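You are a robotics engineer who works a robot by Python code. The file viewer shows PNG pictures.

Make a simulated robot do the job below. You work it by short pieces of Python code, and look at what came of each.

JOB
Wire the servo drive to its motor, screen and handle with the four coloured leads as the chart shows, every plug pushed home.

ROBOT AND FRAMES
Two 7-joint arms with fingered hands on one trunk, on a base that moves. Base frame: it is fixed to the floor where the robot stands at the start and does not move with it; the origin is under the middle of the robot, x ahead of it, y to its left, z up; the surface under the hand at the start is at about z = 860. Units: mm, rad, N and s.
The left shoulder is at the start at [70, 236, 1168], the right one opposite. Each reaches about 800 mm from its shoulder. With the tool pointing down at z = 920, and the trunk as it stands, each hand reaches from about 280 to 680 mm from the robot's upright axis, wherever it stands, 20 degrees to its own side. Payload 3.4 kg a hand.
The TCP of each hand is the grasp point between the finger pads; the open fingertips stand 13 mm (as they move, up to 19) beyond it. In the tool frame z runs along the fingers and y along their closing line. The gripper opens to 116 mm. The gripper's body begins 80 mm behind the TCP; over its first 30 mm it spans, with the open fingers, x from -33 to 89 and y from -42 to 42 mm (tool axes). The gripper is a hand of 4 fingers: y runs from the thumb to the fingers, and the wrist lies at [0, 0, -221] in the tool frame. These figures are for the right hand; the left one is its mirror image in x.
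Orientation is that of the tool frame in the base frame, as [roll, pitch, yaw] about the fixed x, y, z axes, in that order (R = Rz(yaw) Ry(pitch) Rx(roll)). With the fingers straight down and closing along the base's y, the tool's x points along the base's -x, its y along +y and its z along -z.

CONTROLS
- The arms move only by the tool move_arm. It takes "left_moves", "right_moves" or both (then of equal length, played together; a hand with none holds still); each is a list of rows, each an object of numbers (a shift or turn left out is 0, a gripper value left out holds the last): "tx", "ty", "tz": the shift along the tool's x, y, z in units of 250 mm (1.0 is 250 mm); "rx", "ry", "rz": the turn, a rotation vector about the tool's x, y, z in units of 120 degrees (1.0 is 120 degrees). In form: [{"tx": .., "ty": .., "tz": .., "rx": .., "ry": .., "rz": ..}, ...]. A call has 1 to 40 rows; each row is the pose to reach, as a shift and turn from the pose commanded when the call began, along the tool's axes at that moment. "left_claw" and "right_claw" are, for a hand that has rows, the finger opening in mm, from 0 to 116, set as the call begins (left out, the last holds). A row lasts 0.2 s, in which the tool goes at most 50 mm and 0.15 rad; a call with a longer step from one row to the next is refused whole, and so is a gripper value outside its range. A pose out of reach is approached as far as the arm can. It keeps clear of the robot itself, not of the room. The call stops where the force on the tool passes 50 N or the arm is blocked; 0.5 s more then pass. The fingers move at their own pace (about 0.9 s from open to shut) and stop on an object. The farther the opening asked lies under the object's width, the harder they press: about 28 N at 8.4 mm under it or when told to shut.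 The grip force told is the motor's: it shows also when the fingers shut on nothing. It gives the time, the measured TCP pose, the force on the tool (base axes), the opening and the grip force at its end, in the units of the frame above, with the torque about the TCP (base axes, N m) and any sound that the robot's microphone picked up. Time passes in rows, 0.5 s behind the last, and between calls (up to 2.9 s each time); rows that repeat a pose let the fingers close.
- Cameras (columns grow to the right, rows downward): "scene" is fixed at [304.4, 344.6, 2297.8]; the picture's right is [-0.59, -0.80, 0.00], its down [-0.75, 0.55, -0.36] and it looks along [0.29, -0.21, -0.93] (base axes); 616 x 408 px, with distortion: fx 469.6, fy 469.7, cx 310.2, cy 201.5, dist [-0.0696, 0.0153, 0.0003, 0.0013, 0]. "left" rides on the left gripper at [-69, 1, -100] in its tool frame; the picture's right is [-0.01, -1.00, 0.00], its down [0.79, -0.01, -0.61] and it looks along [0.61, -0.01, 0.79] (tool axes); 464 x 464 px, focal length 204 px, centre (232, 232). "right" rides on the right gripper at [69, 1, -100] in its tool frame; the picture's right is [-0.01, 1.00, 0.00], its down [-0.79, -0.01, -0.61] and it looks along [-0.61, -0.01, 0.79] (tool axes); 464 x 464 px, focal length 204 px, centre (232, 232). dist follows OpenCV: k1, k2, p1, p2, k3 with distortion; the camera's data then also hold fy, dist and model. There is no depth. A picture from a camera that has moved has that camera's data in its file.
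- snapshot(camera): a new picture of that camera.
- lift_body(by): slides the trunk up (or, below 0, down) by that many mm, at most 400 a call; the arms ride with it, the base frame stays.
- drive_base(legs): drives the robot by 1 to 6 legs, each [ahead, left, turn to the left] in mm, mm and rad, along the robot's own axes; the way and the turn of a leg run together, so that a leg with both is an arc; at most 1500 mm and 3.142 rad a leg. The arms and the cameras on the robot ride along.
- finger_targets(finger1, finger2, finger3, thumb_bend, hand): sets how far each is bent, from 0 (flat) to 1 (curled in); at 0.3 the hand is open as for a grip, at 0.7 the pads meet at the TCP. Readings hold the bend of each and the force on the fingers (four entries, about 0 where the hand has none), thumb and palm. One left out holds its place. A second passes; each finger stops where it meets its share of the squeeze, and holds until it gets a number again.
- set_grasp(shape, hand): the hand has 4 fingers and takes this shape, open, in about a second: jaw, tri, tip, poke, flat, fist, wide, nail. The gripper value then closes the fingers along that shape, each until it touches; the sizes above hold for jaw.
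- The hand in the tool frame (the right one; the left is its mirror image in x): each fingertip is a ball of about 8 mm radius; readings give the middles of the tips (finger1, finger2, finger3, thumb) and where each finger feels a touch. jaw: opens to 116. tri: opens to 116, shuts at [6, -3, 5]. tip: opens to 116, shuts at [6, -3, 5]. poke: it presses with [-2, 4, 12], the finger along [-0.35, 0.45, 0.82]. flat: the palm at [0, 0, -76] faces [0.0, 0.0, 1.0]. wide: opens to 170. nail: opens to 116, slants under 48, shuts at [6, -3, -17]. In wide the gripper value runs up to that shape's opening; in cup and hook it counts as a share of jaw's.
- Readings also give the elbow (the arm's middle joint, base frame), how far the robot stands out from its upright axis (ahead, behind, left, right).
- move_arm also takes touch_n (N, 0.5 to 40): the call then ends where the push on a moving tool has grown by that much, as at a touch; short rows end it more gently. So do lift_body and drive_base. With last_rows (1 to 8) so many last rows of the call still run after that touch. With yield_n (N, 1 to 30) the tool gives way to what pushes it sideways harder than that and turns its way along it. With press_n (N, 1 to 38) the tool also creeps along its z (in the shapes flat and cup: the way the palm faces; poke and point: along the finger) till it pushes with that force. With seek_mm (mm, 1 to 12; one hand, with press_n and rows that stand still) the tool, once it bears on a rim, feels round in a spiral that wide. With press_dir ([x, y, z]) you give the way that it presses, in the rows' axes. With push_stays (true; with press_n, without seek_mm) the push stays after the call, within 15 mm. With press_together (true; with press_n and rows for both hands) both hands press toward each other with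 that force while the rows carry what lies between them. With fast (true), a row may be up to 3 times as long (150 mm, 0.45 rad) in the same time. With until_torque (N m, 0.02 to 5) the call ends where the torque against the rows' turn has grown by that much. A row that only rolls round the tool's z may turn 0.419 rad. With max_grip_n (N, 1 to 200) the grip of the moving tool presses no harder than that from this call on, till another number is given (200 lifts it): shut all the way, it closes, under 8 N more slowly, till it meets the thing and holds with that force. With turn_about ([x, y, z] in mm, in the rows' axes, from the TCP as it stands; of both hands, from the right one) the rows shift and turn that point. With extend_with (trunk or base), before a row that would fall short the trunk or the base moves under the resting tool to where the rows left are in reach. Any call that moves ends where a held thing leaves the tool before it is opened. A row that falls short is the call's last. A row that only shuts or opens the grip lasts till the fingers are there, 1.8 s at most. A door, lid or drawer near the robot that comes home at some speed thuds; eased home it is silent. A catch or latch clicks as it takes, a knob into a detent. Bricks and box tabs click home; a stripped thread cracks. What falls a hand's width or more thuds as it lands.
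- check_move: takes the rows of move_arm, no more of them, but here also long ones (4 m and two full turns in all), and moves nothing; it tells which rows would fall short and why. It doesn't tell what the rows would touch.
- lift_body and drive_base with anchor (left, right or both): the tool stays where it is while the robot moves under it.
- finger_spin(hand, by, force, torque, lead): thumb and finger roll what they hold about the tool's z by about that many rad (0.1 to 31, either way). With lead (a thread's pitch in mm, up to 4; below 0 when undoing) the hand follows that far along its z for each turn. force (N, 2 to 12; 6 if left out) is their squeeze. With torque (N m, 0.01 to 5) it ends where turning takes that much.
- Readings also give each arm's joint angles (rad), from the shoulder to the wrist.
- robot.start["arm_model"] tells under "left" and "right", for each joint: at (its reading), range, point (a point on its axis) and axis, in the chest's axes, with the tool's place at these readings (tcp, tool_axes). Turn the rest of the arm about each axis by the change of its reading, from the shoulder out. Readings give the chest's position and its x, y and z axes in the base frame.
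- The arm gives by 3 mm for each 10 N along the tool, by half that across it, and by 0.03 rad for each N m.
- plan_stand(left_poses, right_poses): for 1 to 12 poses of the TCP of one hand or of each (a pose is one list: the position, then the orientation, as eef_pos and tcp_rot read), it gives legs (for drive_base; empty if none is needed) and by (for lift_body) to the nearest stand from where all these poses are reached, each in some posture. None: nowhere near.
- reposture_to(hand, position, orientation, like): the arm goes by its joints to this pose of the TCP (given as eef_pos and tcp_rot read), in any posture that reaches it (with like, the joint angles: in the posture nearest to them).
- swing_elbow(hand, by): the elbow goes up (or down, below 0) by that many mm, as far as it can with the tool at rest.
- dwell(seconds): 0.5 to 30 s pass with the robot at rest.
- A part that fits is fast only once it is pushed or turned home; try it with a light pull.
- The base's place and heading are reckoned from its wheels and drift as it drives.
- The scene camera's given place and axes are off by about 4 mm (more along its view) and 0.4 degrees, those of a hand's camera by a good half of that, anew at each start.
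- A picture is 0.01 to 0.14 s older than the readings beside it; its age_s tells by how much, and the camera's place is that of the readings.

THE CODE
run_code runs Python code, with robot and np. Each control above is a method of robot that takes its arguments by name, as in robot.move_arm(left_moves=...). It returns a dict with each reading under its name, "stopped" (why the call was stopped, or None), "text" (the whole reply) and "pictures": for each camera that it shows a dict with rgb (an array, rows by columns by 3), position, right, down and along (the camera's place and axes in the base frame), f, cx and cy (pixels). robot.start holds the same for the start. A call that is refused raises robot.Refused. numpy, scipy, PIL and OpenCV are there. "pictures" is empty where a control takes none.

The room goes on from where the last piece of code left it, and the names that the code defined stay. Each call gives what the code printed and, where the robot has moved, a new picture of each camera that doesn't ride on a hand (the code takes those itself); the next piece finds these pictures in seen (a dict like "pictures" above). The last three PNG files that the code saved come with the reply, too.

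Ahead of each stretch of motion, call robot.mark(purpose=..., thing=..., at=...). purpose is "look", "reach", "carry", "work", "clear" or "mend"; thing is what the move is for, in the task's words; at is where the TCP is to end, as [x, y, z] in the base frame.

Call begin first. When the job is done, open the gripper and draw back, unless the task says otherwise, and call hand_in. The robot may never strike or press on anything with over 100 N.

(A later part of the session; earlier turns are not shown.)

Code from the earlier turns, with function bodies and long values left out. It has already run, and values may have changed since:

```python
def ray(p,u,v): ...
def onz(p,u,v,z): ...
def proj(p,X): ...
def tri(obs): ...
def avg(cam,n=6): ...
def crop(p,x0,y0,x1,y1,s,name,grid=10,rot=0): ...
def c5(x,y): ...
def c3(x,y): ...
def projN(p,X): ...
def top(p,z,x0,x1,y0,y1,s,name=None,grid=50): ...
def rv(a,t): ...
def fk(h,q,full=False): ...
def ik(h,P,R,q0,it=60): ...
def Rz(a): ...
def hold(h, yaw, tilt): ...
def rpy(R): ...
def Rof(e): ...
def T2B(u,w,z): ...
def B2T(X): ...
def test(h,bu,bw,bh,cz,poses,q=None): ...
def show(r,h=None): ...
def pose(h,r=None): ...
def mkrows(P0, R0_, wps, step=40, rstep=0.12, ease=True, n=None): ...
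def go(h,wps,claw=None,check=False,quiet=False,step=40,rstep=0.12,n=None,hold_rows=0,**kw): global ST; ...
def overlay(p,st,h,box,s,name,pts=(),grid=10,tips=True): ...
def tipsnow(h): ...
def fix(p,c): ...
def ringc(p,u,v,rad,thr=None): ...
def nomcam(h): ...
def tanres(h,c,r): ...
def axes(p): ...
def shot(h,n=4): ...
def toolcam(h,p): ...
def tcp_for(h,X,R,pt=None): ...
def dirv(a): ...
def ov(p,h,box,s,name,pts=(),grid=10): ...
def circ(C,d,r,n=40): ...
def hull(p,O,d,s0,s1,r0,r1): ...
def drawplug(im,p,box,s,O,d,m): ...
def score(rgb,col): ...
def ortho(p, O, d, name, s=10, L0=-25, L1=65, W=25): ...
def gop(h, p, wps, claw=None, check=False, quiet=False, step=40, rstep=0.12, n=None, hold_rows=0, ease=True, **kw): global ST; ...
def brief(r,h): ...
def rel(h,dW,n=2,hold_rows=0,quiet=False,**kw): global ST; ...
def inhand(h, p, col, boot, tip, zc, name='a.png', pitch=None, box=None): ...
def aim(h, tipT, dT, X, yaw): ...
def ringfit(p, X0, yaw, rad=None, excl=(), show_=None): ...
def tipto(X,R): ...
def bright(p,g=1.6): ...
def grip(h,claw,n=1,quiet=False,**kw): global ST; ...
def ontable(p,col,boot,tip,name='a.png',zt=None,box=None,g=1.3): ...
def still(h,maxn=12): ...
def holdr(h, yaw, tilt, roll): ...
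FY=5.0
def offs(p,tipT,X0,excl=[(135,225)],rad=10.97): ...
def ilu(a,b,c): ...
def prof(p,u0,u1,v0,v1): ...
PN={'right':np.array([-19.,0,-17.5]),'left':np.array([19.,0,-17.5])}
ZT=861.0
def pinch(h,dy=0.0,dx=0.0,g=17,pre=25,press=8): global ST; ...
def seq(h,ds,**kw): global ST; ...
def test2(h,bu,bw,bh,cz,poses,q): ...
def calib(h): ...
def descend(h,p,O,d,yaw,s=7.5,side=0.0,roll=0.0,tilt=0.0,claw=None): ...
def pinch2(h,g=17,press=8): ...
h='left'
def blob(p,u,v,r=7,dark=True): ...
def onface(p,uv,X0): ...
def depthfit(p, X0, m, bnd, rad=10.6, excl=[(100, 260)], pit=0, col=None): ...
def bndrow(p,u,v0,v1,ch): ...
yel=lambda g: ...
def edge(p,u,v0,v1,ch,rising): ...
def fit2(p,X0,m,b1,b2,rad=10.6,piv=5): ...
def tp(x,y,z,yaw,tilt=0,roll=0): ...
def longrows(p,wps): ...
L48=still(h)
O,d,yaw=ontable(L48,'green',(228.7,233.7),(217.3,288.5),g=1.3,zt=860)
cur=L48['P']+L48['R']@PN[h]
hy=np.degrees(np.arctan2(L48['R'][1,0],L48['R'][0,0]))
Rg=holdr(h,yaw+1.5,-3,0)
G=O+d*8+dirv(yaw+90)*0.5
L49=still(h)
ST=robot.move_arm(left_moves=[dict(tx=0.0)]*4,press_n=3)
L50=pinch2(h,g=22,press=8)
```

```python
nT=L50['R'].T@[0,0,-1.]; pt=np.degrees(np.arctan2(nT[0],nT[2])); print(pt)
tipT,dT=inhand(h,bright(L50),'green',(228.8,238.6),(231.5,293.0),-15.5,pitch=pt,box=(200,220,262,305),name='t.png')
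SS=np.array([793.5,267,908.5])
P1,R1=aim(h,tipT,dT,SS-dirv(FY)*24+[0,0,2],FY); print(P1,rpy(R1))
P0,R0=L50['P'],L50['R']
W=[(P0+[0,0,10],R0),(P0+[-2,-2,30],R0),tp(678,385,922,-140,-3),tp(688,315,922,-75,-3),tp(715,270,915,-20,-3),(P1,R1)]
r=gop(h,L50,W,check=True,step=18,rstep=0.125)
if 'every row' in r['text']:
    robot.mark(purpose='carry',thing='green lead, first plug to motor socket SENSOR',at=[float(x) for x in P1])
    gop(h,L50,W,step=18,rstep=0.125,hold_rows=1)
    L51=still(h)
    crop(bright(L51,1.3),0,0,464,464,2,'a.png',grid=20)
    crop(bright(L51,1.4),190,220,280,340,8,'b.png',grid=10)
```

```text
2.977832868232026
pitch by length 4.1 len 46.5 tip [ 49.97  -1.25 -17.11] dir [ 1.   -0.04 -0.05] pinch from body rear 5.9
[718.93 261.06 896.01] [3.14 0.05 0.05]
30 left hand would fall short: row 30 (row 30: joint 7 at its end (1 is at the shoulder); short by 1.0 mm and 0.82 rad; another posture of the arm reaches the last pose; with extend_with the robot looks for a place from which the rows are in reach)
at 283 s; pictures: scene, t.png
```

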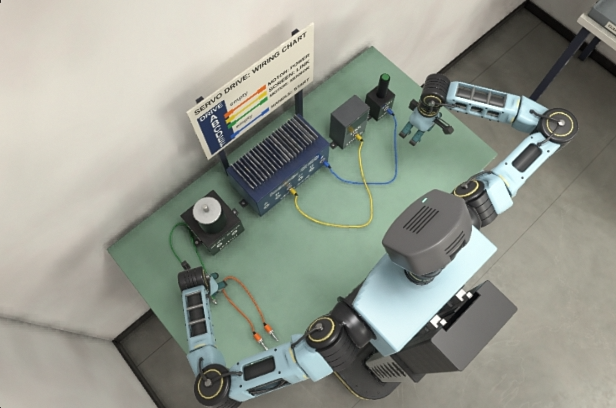

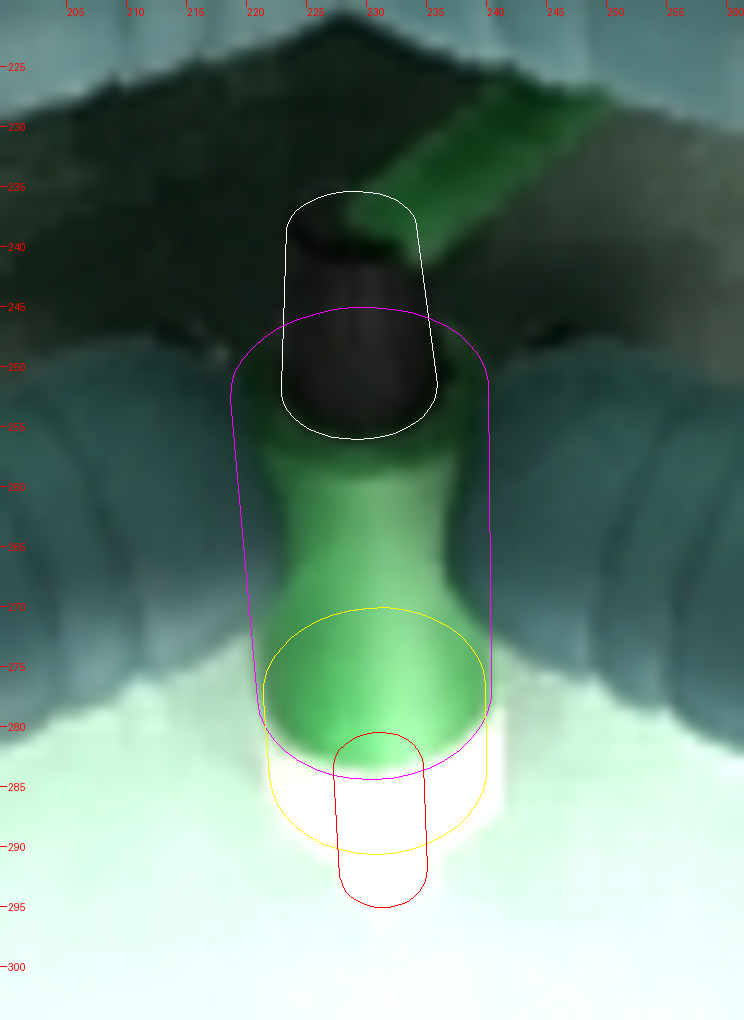

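```python
_mk=mkrows
def mkrows(*a,**k):
    rows=_mk(*a,**k); prev=np.zeros(3)
    for r in rows:
        v=np.array([r['rx'],r['ry'],r['rz']]); n=np.linalg.norm(v)
        if n>1e-9:
            alt=v-3*v/n
            if np.linalg.norm(alt-prev)<np.linalg.norm(v-prev): v=alt
        r['rx'],r['ry'],r['rz']=map(float,v); prev=v
    return rows
r=gop(h,L50,W,check=True,step=18,rstep=0.125)
if 'every row' in r['text']:
    robot.mark(purpose='carry',thing='green lead, first plug to motor socket SENSOR',at=[float(x) for x in P1])
    gop(h,L50,W,step=18,rstep=0.125,hold_rows=1)
    L51=still(h)
    crop(bright(L51,1.3),0,0,464,464,2,'a.png',grid=20)
    crop(bright(L51,1.4),190,220,280,340,8,'b.png',grid=10)
```

```text
30 every row is in reach
stopped: None | t 289.8
   left_eef_pos: [718.4, 262.4, 892.2]
   left_tcp_rot: [3.14, 0.054, 0.046]
   left_wrist_force: [0.2, -0.7, -0.5]
   left_moment: [-0.01, 0.04, 0.01]
   left_finger_force: 22.2
   left_bend: [0.77, 0.74, 0.74, 0.56]
   left_finger forces: [0.0, 16.1, 16.5, 0.0, 0.1, 0.0]
   left_fingertips: [[-18.3, 5.2, -18.5], [19.9, 9.8, -19.4], [19.2, -11.3, -19.3], [-18.7, -4.7, -19.4]]
   left_touch: [-, [19.1, 5.6, -17.2], [18.9, -5.9, -17.5], -]
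   left_joint angles: [0.778, 0.761, -1.009, 1.759, -2.075, 1.663, 2.346]
still after 1 2.7947845
at 290 s; pictures: scene, a.png, b.png
```

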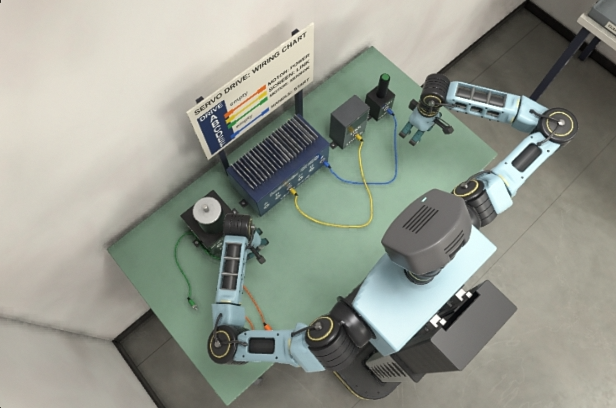

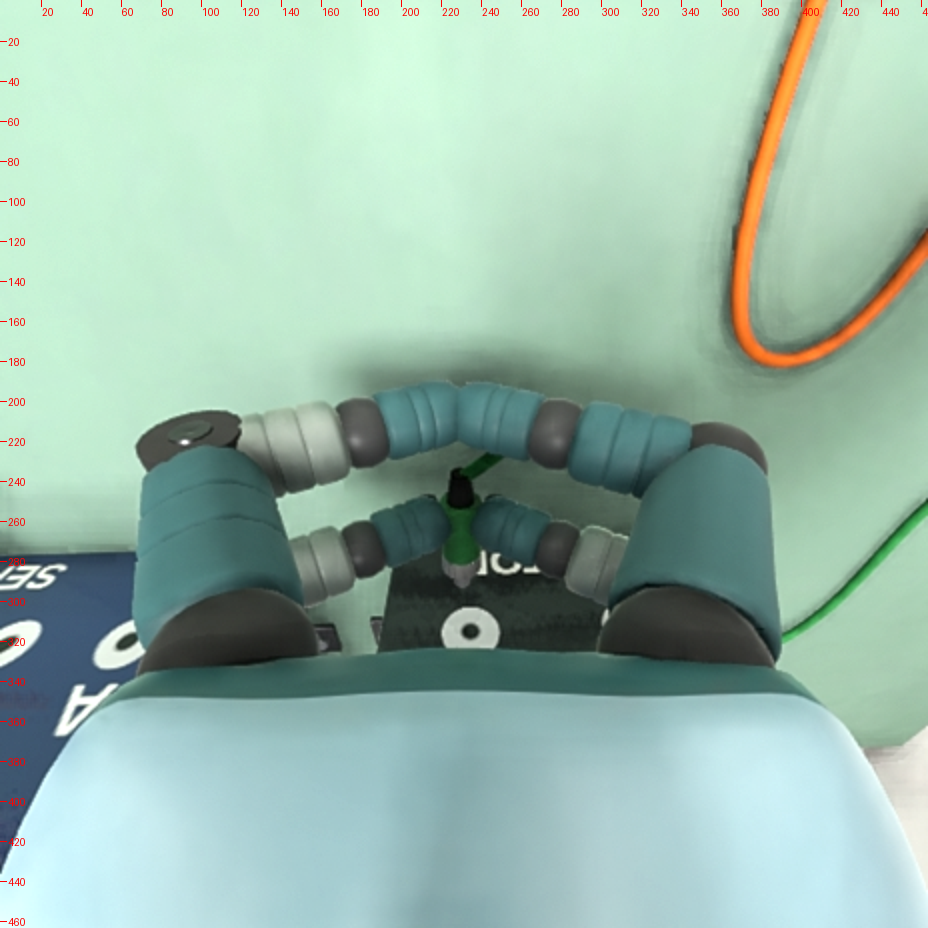

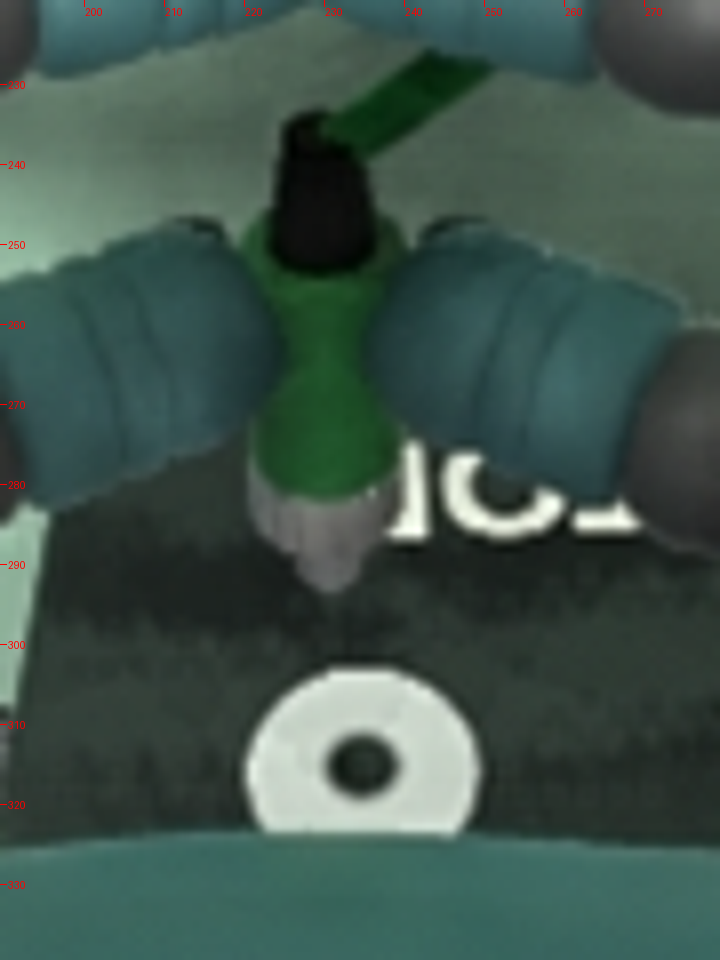

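```python
tipT,dT=inhand(h,bright(L51,2.2),'green',(229.2,236.5),(230.7,291.0),-14.4,pitch=3.4,box=(200,220,262,305),name='t.png')
X,o=offs(L51,tipT,SS,excl=[(0,58),(302,360)],rad=10.65)
print(ringfit(L51,SS,FY,excl=[(0,58),(302,360)]),L51['P'])
a=onz(L51,2,275.3,860.3); b=onz(L51,64,276.2,860.3); print(a,b,np.degrees(np.arctan2(*(b-a)[1::-1]))-90)
SS=X.copy()
P1,R1=aim(h,tipT,dT,SS-dirv(FY)*4.0+[0,0,0.0],FY); print(P1,rpy(R1))
gop(h,L51,[(P1,R1)],n=5,hold_rows=1)
L52=still(h)
X,o=offs(L52,tipT,SS,excl=[(120,240)],rad=10.65)
crop(bright(L52,1.4),180,225,282,330,9,'a.png',grid=5)
```

```text
pitch by length 3.9 len 46.0 tip [ 49.    -0.7  -16.18] dir [ 1.   -0.02 -0.06] pinch from body rear 6.4
ring [789.73 268.48 909.84] n 49 rms 0.08 | tip: in, left, up [-22.61  -2.21  -3.83]
(array([793.35, 268.74, 907.46]), np.float64(10.934853646217846), 49, np.float64(0.08)) [717.68 261.14 892.55]
[811.48  46.36 860.3 ] [809.66 105.18 860.3 ] 1.7762509894346863
[736.03 264.07 896.6 ] [3.14 0.06 0.07]
stopped: None | t 291.1
   left_eef_pos: [735.5, 263.7, 896.5]
   left_tcp_rot: [-3.14, 0.056, 0.062]
   left_wrist_force: [0.0, 0.1, 0.6]
   left_moment: [-0.01, -0.01, 0.02]
   left_finger_force: 22.0
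   left_bend: [0.77, 0.74, 0.74, 0.56]
   left_finger forces: [0.1, 16.2, 16.5, 0.0, 0.0, 0.0]
   left_fingertips: [[-18.3, 5.2, -18.5], [19.9, 9.8, -19.4], [19.2, -11.3, -19.3], [-18.7, -4.7, -19.4]]
   left_touch: [-, [18.6, 6.0, -16.9], [18.6, -6.2, -16.7], -]
   left_joint angles: [0.815, 0.723, -1.005, 1.681, -2.072, 1.674, 2.32]
still after 1 7.3962708
ring [790.32 268.91 909.5 ] n 47 rms 0.07 | tip: in, left, up [-5.33 -0.01 -0.22]
at 291 s; pictures: scene, t.png, a.png
```

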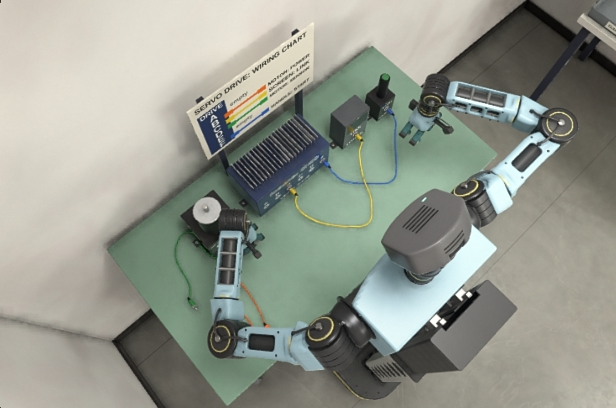

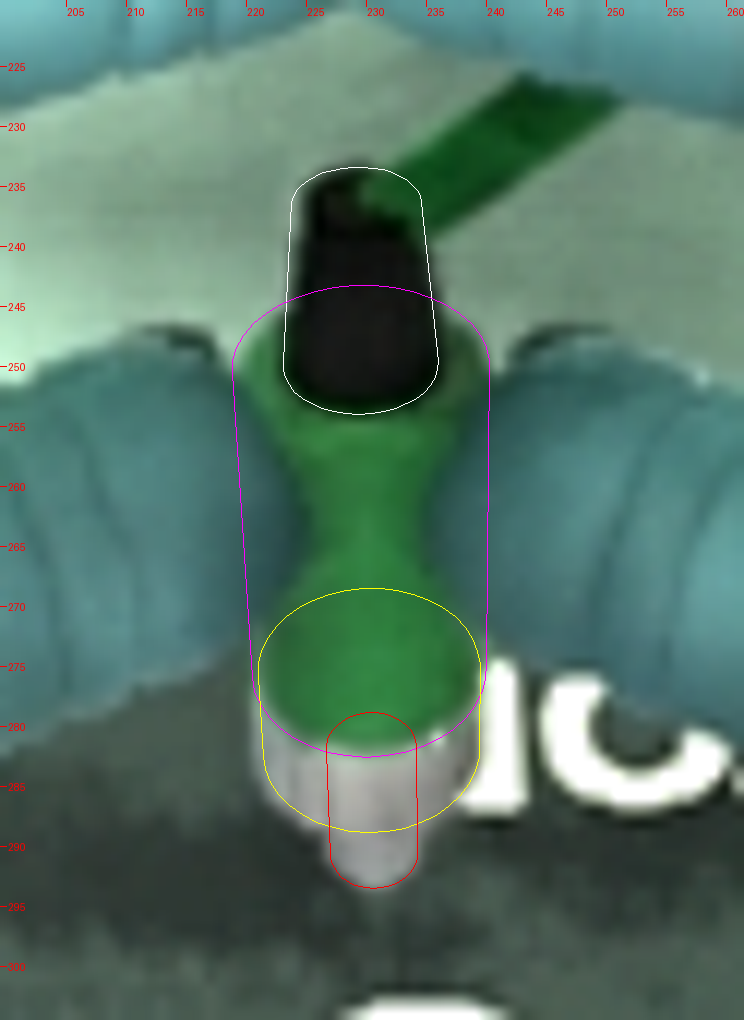

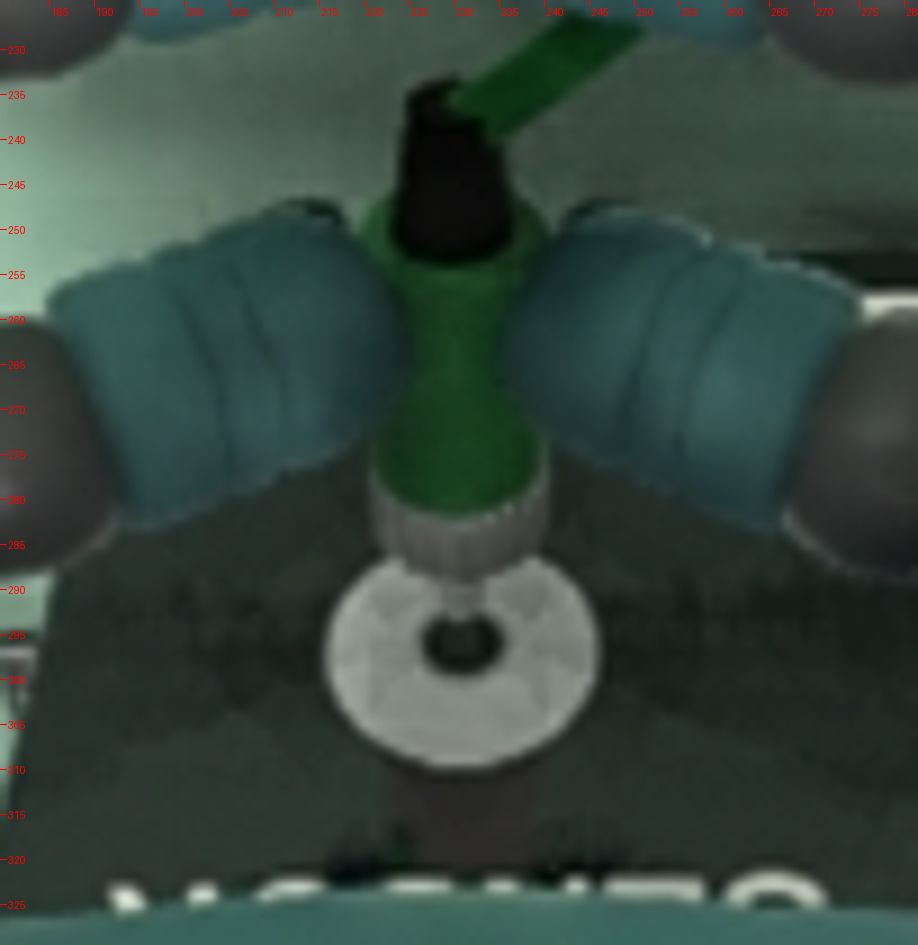

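```python
X,o=offs(L52,tipT,SS,excl=[(120,240)],rad=10.8)
robot.mark(purpose='work',thing='green plug, push home in motor socket SENSOR',at=[float(x) for x in L52['P']+ilu(15,0,-0.5)])
rel(h,ilu(5.6,0,-0.7),n=4,hold_rows=1,touch_n=2.5)
L53=still(h)
X,o=offs(L53,tipT,X,excl=[(120,240)],rad=10.8)
crop(bright(L53,1.6),200,225,262,328,10,'a.png',grid=5)
```

```text
ring [791.98 269.02 908.2 ] n 47 rms 0.07 | tip: in, left, up [-6.99  0.03  1.08]
stopped: None | t 292.7
   left_eef_pos: [742.7, 264.3, 894.8]
   left_tcp_rot: [-3.14, 0.056, 0.062]
   left_wrist_force: [0.2, 0.5, 0.2]
   left_moment: [0.0, 0.0, -0.03]
   left_finger_force: 21.7
   left_bend: [0.77, 0.78, 0.78, 0.56]
   left_finger forces: [0.0, 0.0, 0.0, 0.0, 0.0, 0.0]
   left_fingertips: [[-18.3, 5.2, -18.5], [19.2, 5.0, -22.0], [18.5, -5.3, -22.1], [-19.3, -4.8, -19.8]]
   left_joint angles: [0.826, 0.707, -1.007, 1.649, -2.075, 1.67, 2.306]
still after 2 3.9852753
ring [792.02 268.04 908.62] n 47 rms 0.08 | tip: in, left, up [-0.72  0.44  0.33]
at 293 s; pictures: scene, a.png
```

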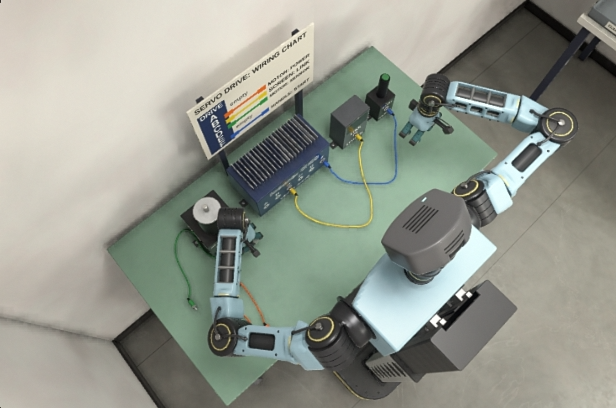

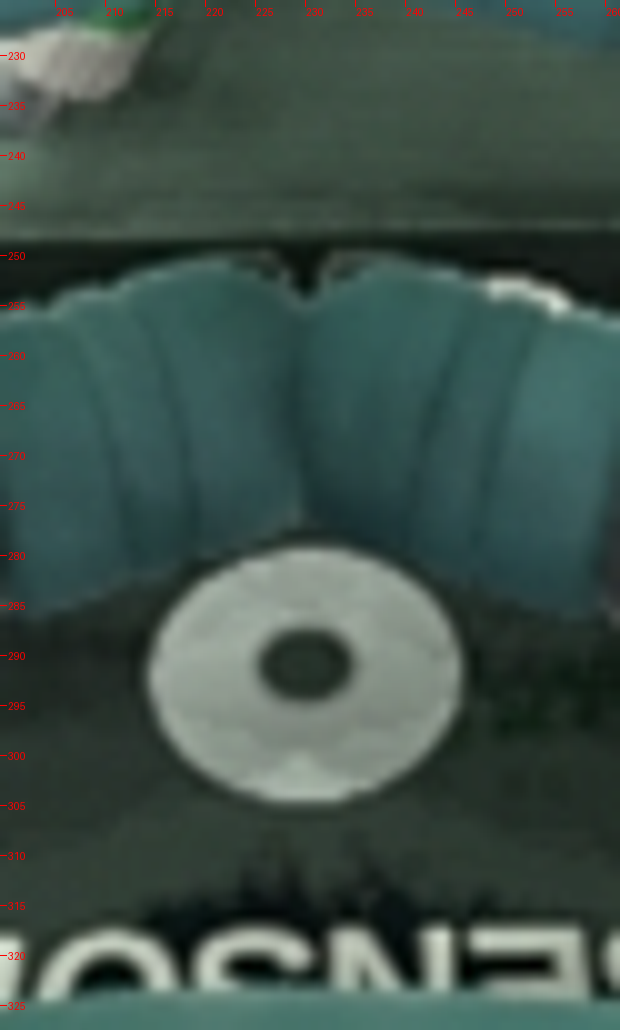

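```python
print(ST['text'][:300], ST['text'][-200:])
L53=still(h)
crop(bright(L53,1.4),0,0,464,464,2,'a.png',grid=20)
top(bright(L53,1.5),ZT+6,620,830,160,420,4,'b.png',grid=20)
s=avg('scene',8); top(s,ZT+5,400,1050,100,620,2,'c.png',grid=50)
```

```text
time_s: 292.7
left_eef_pos: [742.7, 264.3, 894.8]
left_tcp_rot: [-3.14, 0.056, 0.062]
left_wrist_force: [0.2, 0.5, 0.2]
left_moment: [0.0, 0.0, -0.03]
left_opening: 0.0
left_finger_force: 21.7
left_shape: nail
left_bend: [0.77, 0.78, 0.78, 0.56]
left_finger forces: [0.0, 0.0, 0.0, 0.0, 0.0, 0.0]
lef  heading: [293.5, 14.8, 0.099]
stands out: [535.0, 263.0, 471.0, 576.0]
chest position: [295.8, 17.4, 1254.7]
chest axes: [[0.9953, 0.0972, -0.0021], [-0.0972, 0.9953, 0.0007], [0.0021, -0.0005, 1.0]]
still after 2 8.962143
at 293 s; pictures: a.png, b.png, c.png
```

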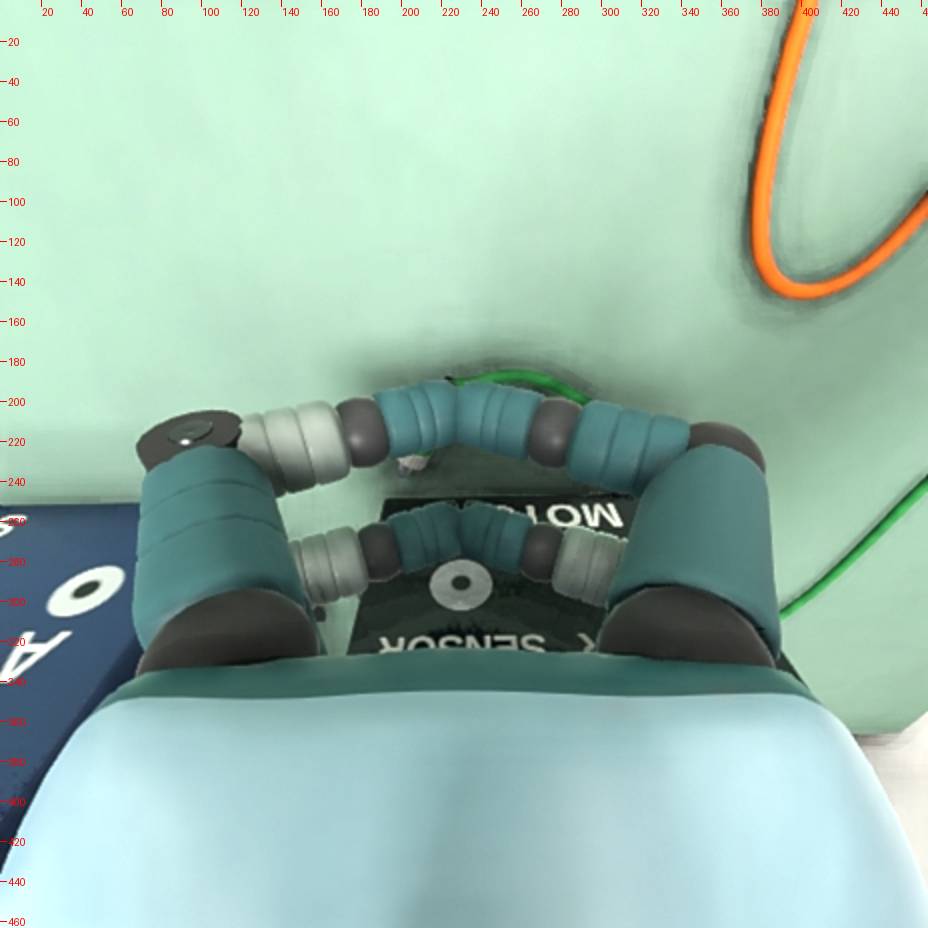

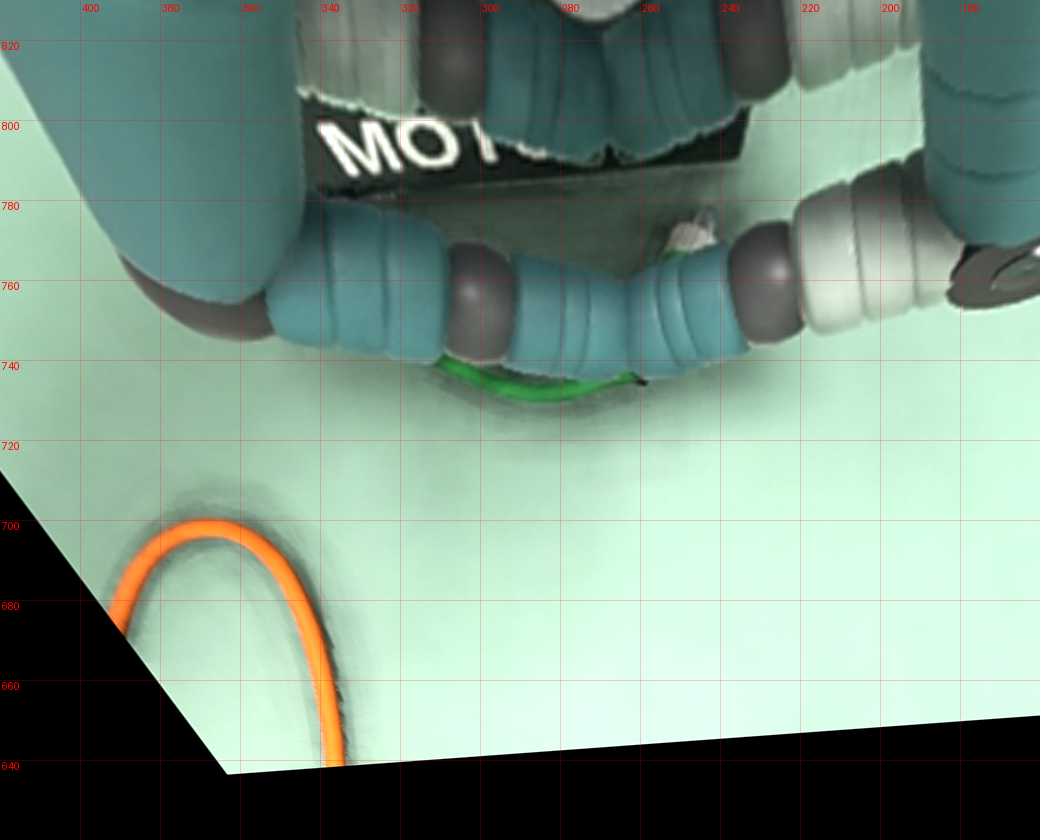

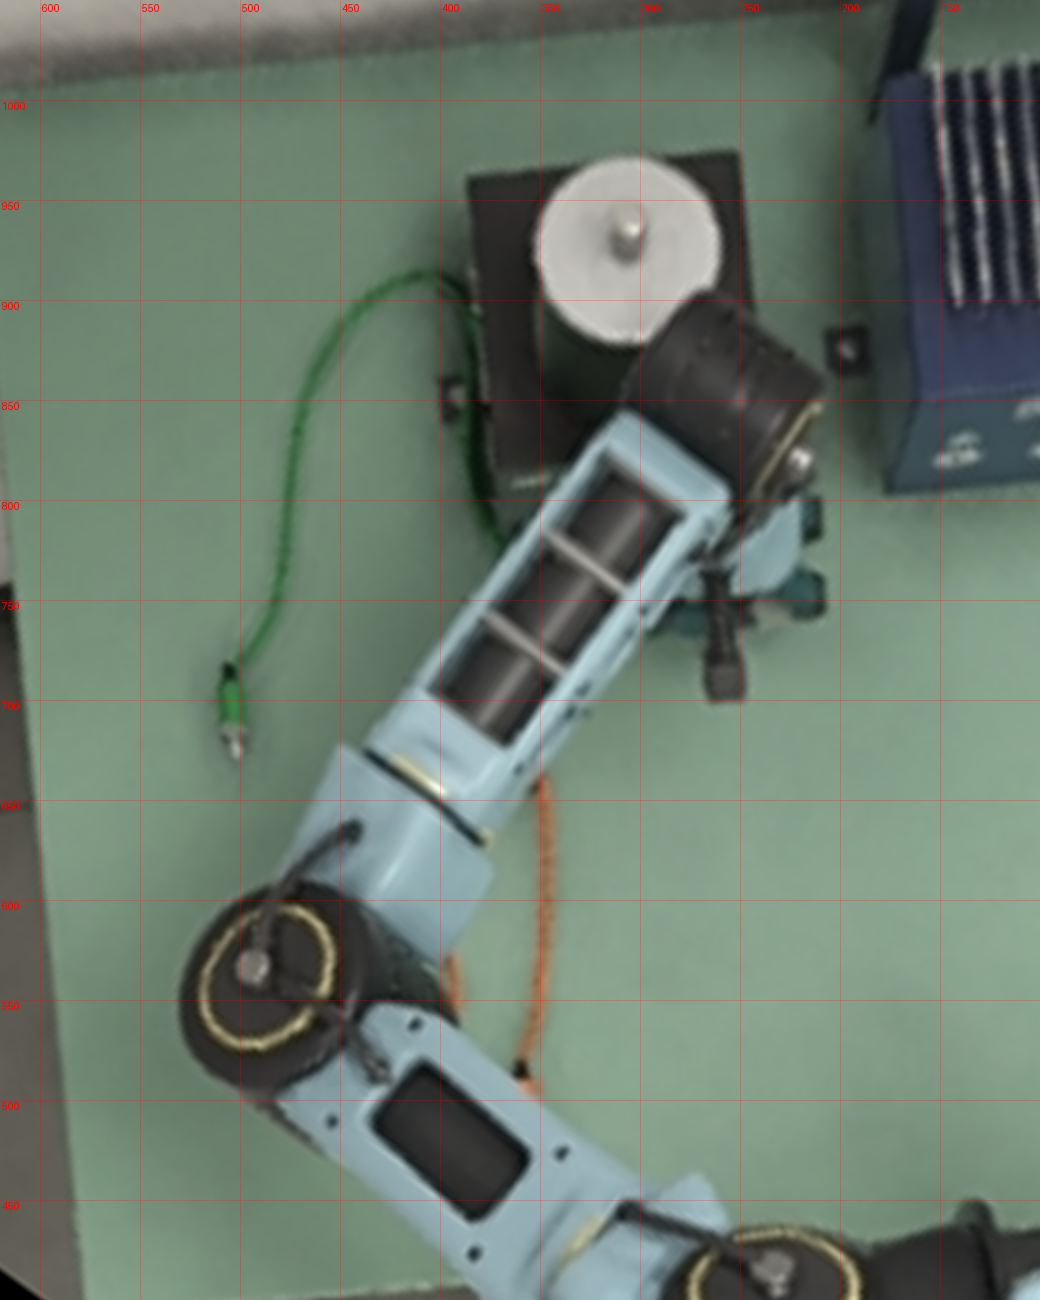

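```python
b=onz(L53,224.5,188.5,ZT+6); t=onz(L53,201,237,ZT+6); print(b,t,np.degrees(np.arctan2(*(t-b)[1::-1])))
d=(t-b)/np.linalg.norm(t-b); G=b+d*16.5
W=[tp(G[0]+1,G[1]+5,906,-5,-2),tp(G[0]-3,G[1]+1,893,-17,-3)]
robot.mark(purpose='mend',thing='green lead, first plug, pick up again',at=[float(x) for x in W[-1][0]])
gop(h,L53,W,claw=22,max_grip_n=200,n=6,hold_rows=1)
L54=still(h)
ov(bright(L54,1.5),h,(140,130,340,330),5,'b.png')
crop(bright(L54,1.4),0,0,464,464,2,'a.png',grid=20)
```

```text
[734.27 260.08 867.  ] [777.32 243.1  867.  ] -21.52034133588317
stopped: None | t 294.3
   left_eef_pos: [729.2, 262.7, 876.7]
   left_tcp_rot: [-3.134, 0.049, -0.298]
   left_wrist_force: [0.0, -0.2, 0.7]
   left_moment: [0.0, -0.03, 0.03]
   left_finger_force: 0.1
   left_bend: [0.68, 0.68, 0.67, 0.48]
   left_finger forces: [0.2, 0.1, 0.0, 0.1, 0.1, 0.0]
   left_fingertips: [[-19.0, 18.5, -16.9], [18.8, 18.9, -16.1], [18.8, -19.3, -17.2], [-18.3, -19.2, -18.1]]
   left_joint angles: [0.815, 0.735, -1.079, 1.693, -2.096, 1.616, 1.995]
still after 1 3.5299072
at 294 s; pictures: scene, b.png, a.png
```

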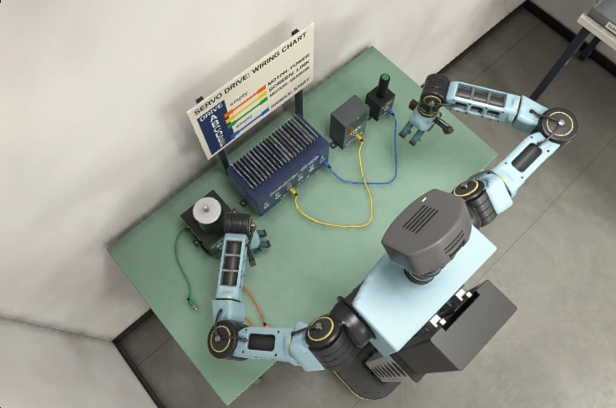

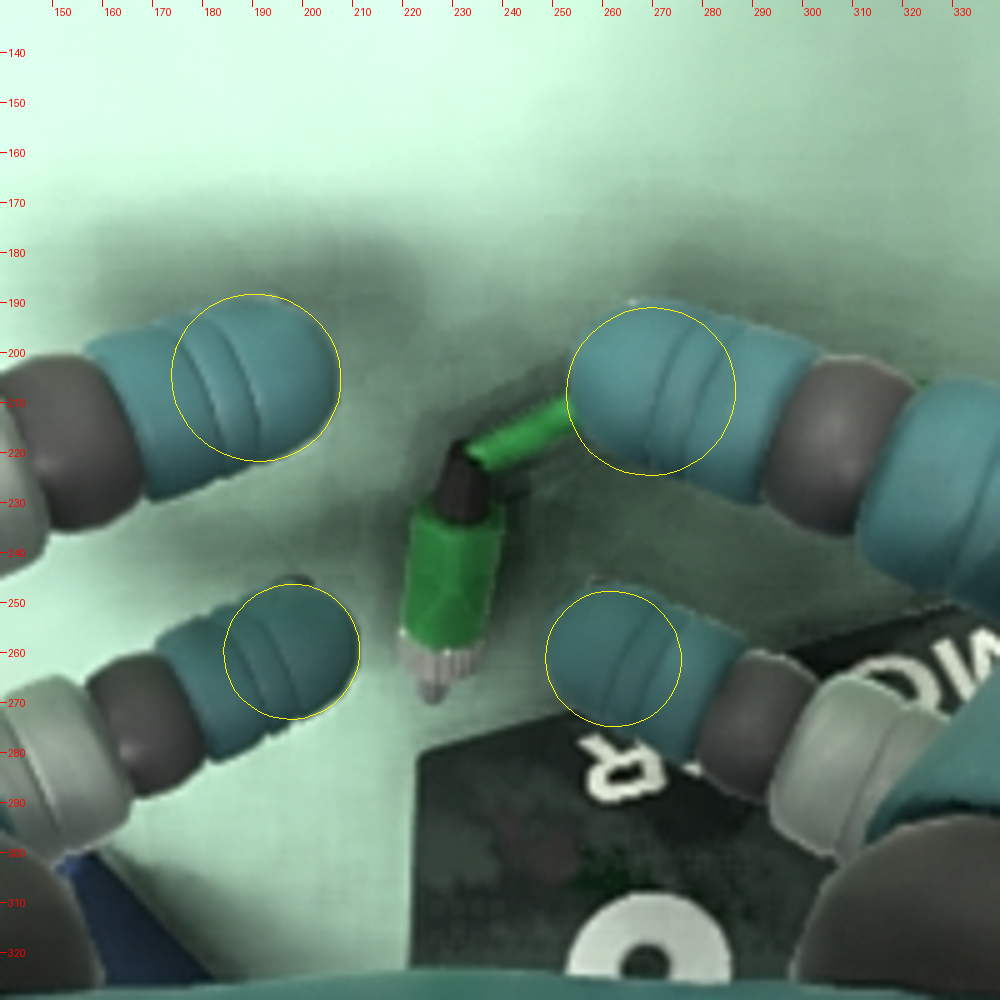

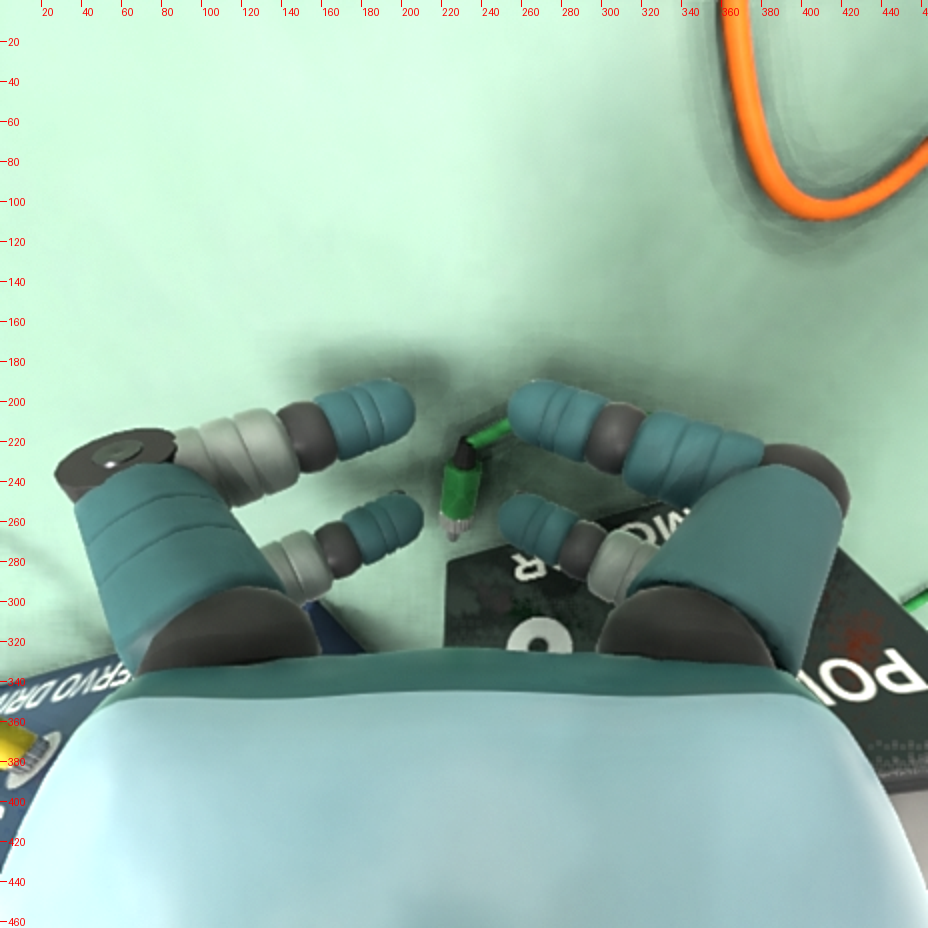

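```python
O,d,yaw=ontable(L54,'green',(232.8,220.3),(225.8,268.3),g=1.6,zt=860.5)
e1=onz(L54,223,280,860.3); e2=onz(L54,343,247.5,860.3); print(e1,e2,np.degrees(np.arctan2(*(e2-e1)[1::-1]))-90)
SS=np.array([792.0,268.3,908.5])
for hy in (yaw,yaw+2,yaw+4):
    G=O+d*7; K=G+dirv(hy+90)*64+dirv(hy)*12.5; print(hy,'knuckle disc centre-front to face',(SS-K)@dirv(FY)-8*np.sin(np.radians(FY-hy)))
for px in [(245,214),(253,210)]:
    X=onz(L54,*px,ZT+2.3); print(px,X, ((X-G)@d).round(1), ((X-G)@dirv(yaw+90)).round(1))
for px in [(245,188),(260,186.5),(275,190),(290,197)]:
    X=onz(L53,*px,ZT+2.3); print(px,X, ((X-G)@d).round(1), ((X-G)@dirv(yaw+90)).round(1))
```

```text
rear [743.94 256.52 866.8 ] yaw -23.7 len 44.5 model 45.60000000000001
[794.73 233.84 860.3 ] [787.38 333.75 860.3 ] 4.207535184236747
-23.67606007847515 knuckle disc centre-front to face -2.7528947802598243
-21.67606007847515 knuckle disc centre-front to face -0.7299368222190203
-19.67606007847515 knuckle disc centre-front to face 1.3460113599635566
(245, 214) [734.86 269.02 863.3 ] -20.3 7.8
(253, 210) [733.47 274.85 863.3 ] -24.0 12.6
(245, 188) [734.36 274.72 863.3 ] -23.1 12.8
(260, 186.5) [732.48 285.31 863.3 ] -29.1 21.8
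(275, 190) [734.35 296.53 863.3 ] -31.8 32.8
(290, 197) [738.99 308.63 863.3 ] -32.5 45.7
at 294 s; pictures: a.png
```

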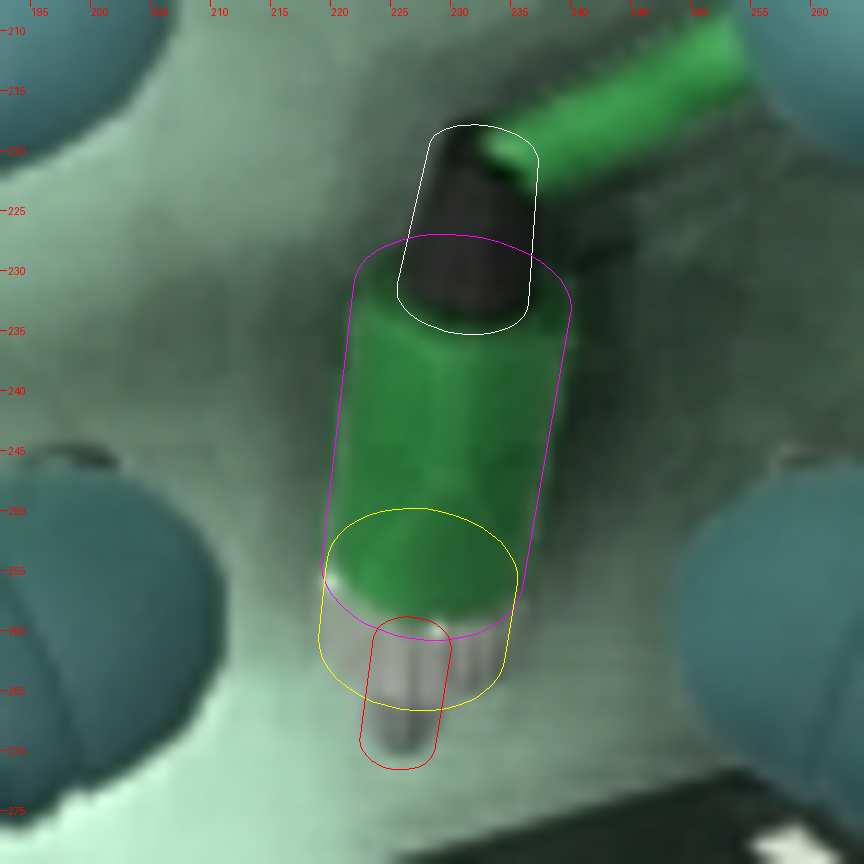

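```python
Rg=holdr(h,yaw+4.3,-2.5,0); G=O+d*6.7; G[2]=ZT+9.2
gop(h,L54,[(tcp_for(h,G+[0,0,13],Rg,PN[h]),Rg),(tcp_for(h,G+[0,0,-5],Rg,PN[h]),Rg)],step=3.5,touch_n=2.0,ease=False,claw=18.5)
L55=shot(h,1); L55=shot(h,2); print('pinch',L55['P']+L55['R']@PN[h],G)
ov(bright(L55,1.6),h,(140,130,340,330),5,'b.png')
```

```text
stopped: stopped in row 9 (left hand): the force on the tool changed by as much as was asked; the commanded pose now lies on the row's line, as far along as the tool got | t 296.9
   left_eef_pos: [733.4, 261.0, 851.3]
   left_tcp_rot: [-3.134, 0.042, -0.337]
   left_wrist_force: [-0.8, 0.0, 0.0]
   left_moment: [0.04, -0.01, 0.0]
   left_finger_force: 0.0
   left_bend: [0.69, 0.69, 0.69, 0.48]
   left_finger forces: [0.0, 0.1, 0.1, 0.0, 0.1, 0.1]
   left_fingertips: [[-18.7, 17.2, -17.5], [19.7, 17.0, -17.5], [18.8, -17.2, -18.1], [-18.3, -17.3, -16.7]]
   left_joint angles: [0.796, 0.709, -1.105, 1.632, -2.128, 1.555, 1.937]
   stopped in row 9 (left hand): the force on the tool changed by as much as was asked; the commanded pose now lies on the row's line, as far along as the tool got
pinch [750.15 255.24 869.31] [750.07 253.83 870.2 ]
at 297 s; pictures: scene, b.png
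```

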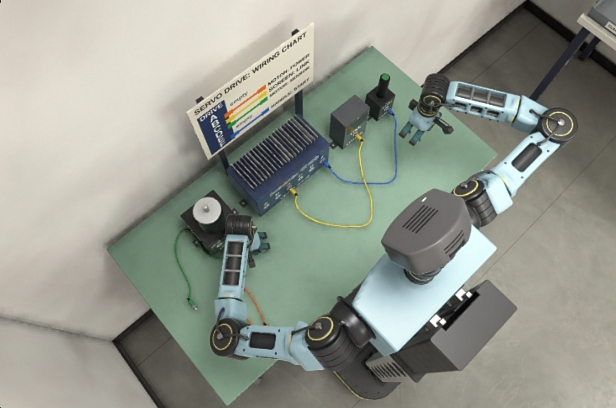

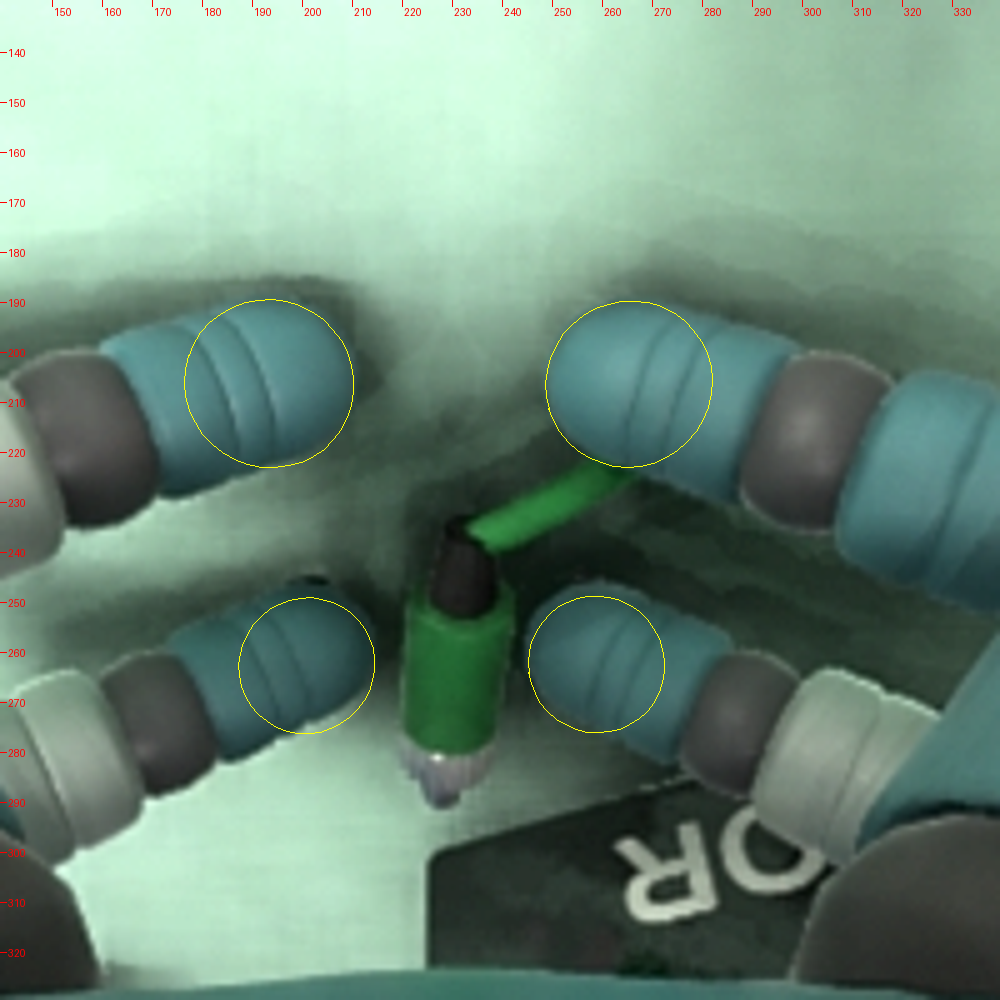

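```python
ST=robot.move_arm(left_moves=[dict(tx=0.0)]*2,press_n=3); print(ST['stopped'],ST['left_eef_pos'],ST['left_finger forces'],ST.get('left_touch'))
L56=pinch2(h,g=15,press=8)
ov(bright(L56,1.6),h,(140,130,340,330),5,'b.png')
crop(bright(L56,1.8),200,220,262,305,11,'a.png',grid=5)
```

```text
None [733.3, 261.0, 851.1] [0.0, 1.3, 1.1, 0.0, 0.0, 0.0] [None, [23.0, 15.1, -7.7], [22.8, -15.3, -8.4], None]
None [0.0, 5.4, 5.5, 0.0, 0.0, 0.0] [[-19.1, 5.4, -17.6], [18.8, 12.6, -18.5], [18.7, -11.5, -18.0], [-18.9, -6.5, -17.8]] [None, [19.9, 7.5, -15.2], [18.9, -6.9, -15.8], None]
stopped: None | t 300.9
   left_eef_pos: [732.7, 260.0, 851.3]
   left_tcp_rot: [-3.136, 0.034, -0.334]
   left_wrist_force: [-0.6, 2.2, 7.7]
   left_mean force: [-0.14, 1.4, 5.94]
   left_moment: [-0.06, -0.16, 0.05]
   left_finger_force: 14.9
   left_bend: [0.77, 0.73, 0.74, 0.55]
   left_finger forces: [0.0, 16.8, 18.7, 0.1, 0.0, 0.0]
   left_fingertips: [[-19.4, 5.2, -19.3], [19.5, 11.0, -19.6], [19.8, -11.5, -18.9], [-18.9, -3.9, -19.4]]
   left_touch: [-, [19.8, 7.2, -17.2], [19.1, -5.7, -17.2], -]
   left_joint angles: [0.791, 0.71, -1.105, 1.63, -2.133, 1.545, 1.936]
   opening 2.0
at 301 s; pictures: scene, b.png, a.png
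```

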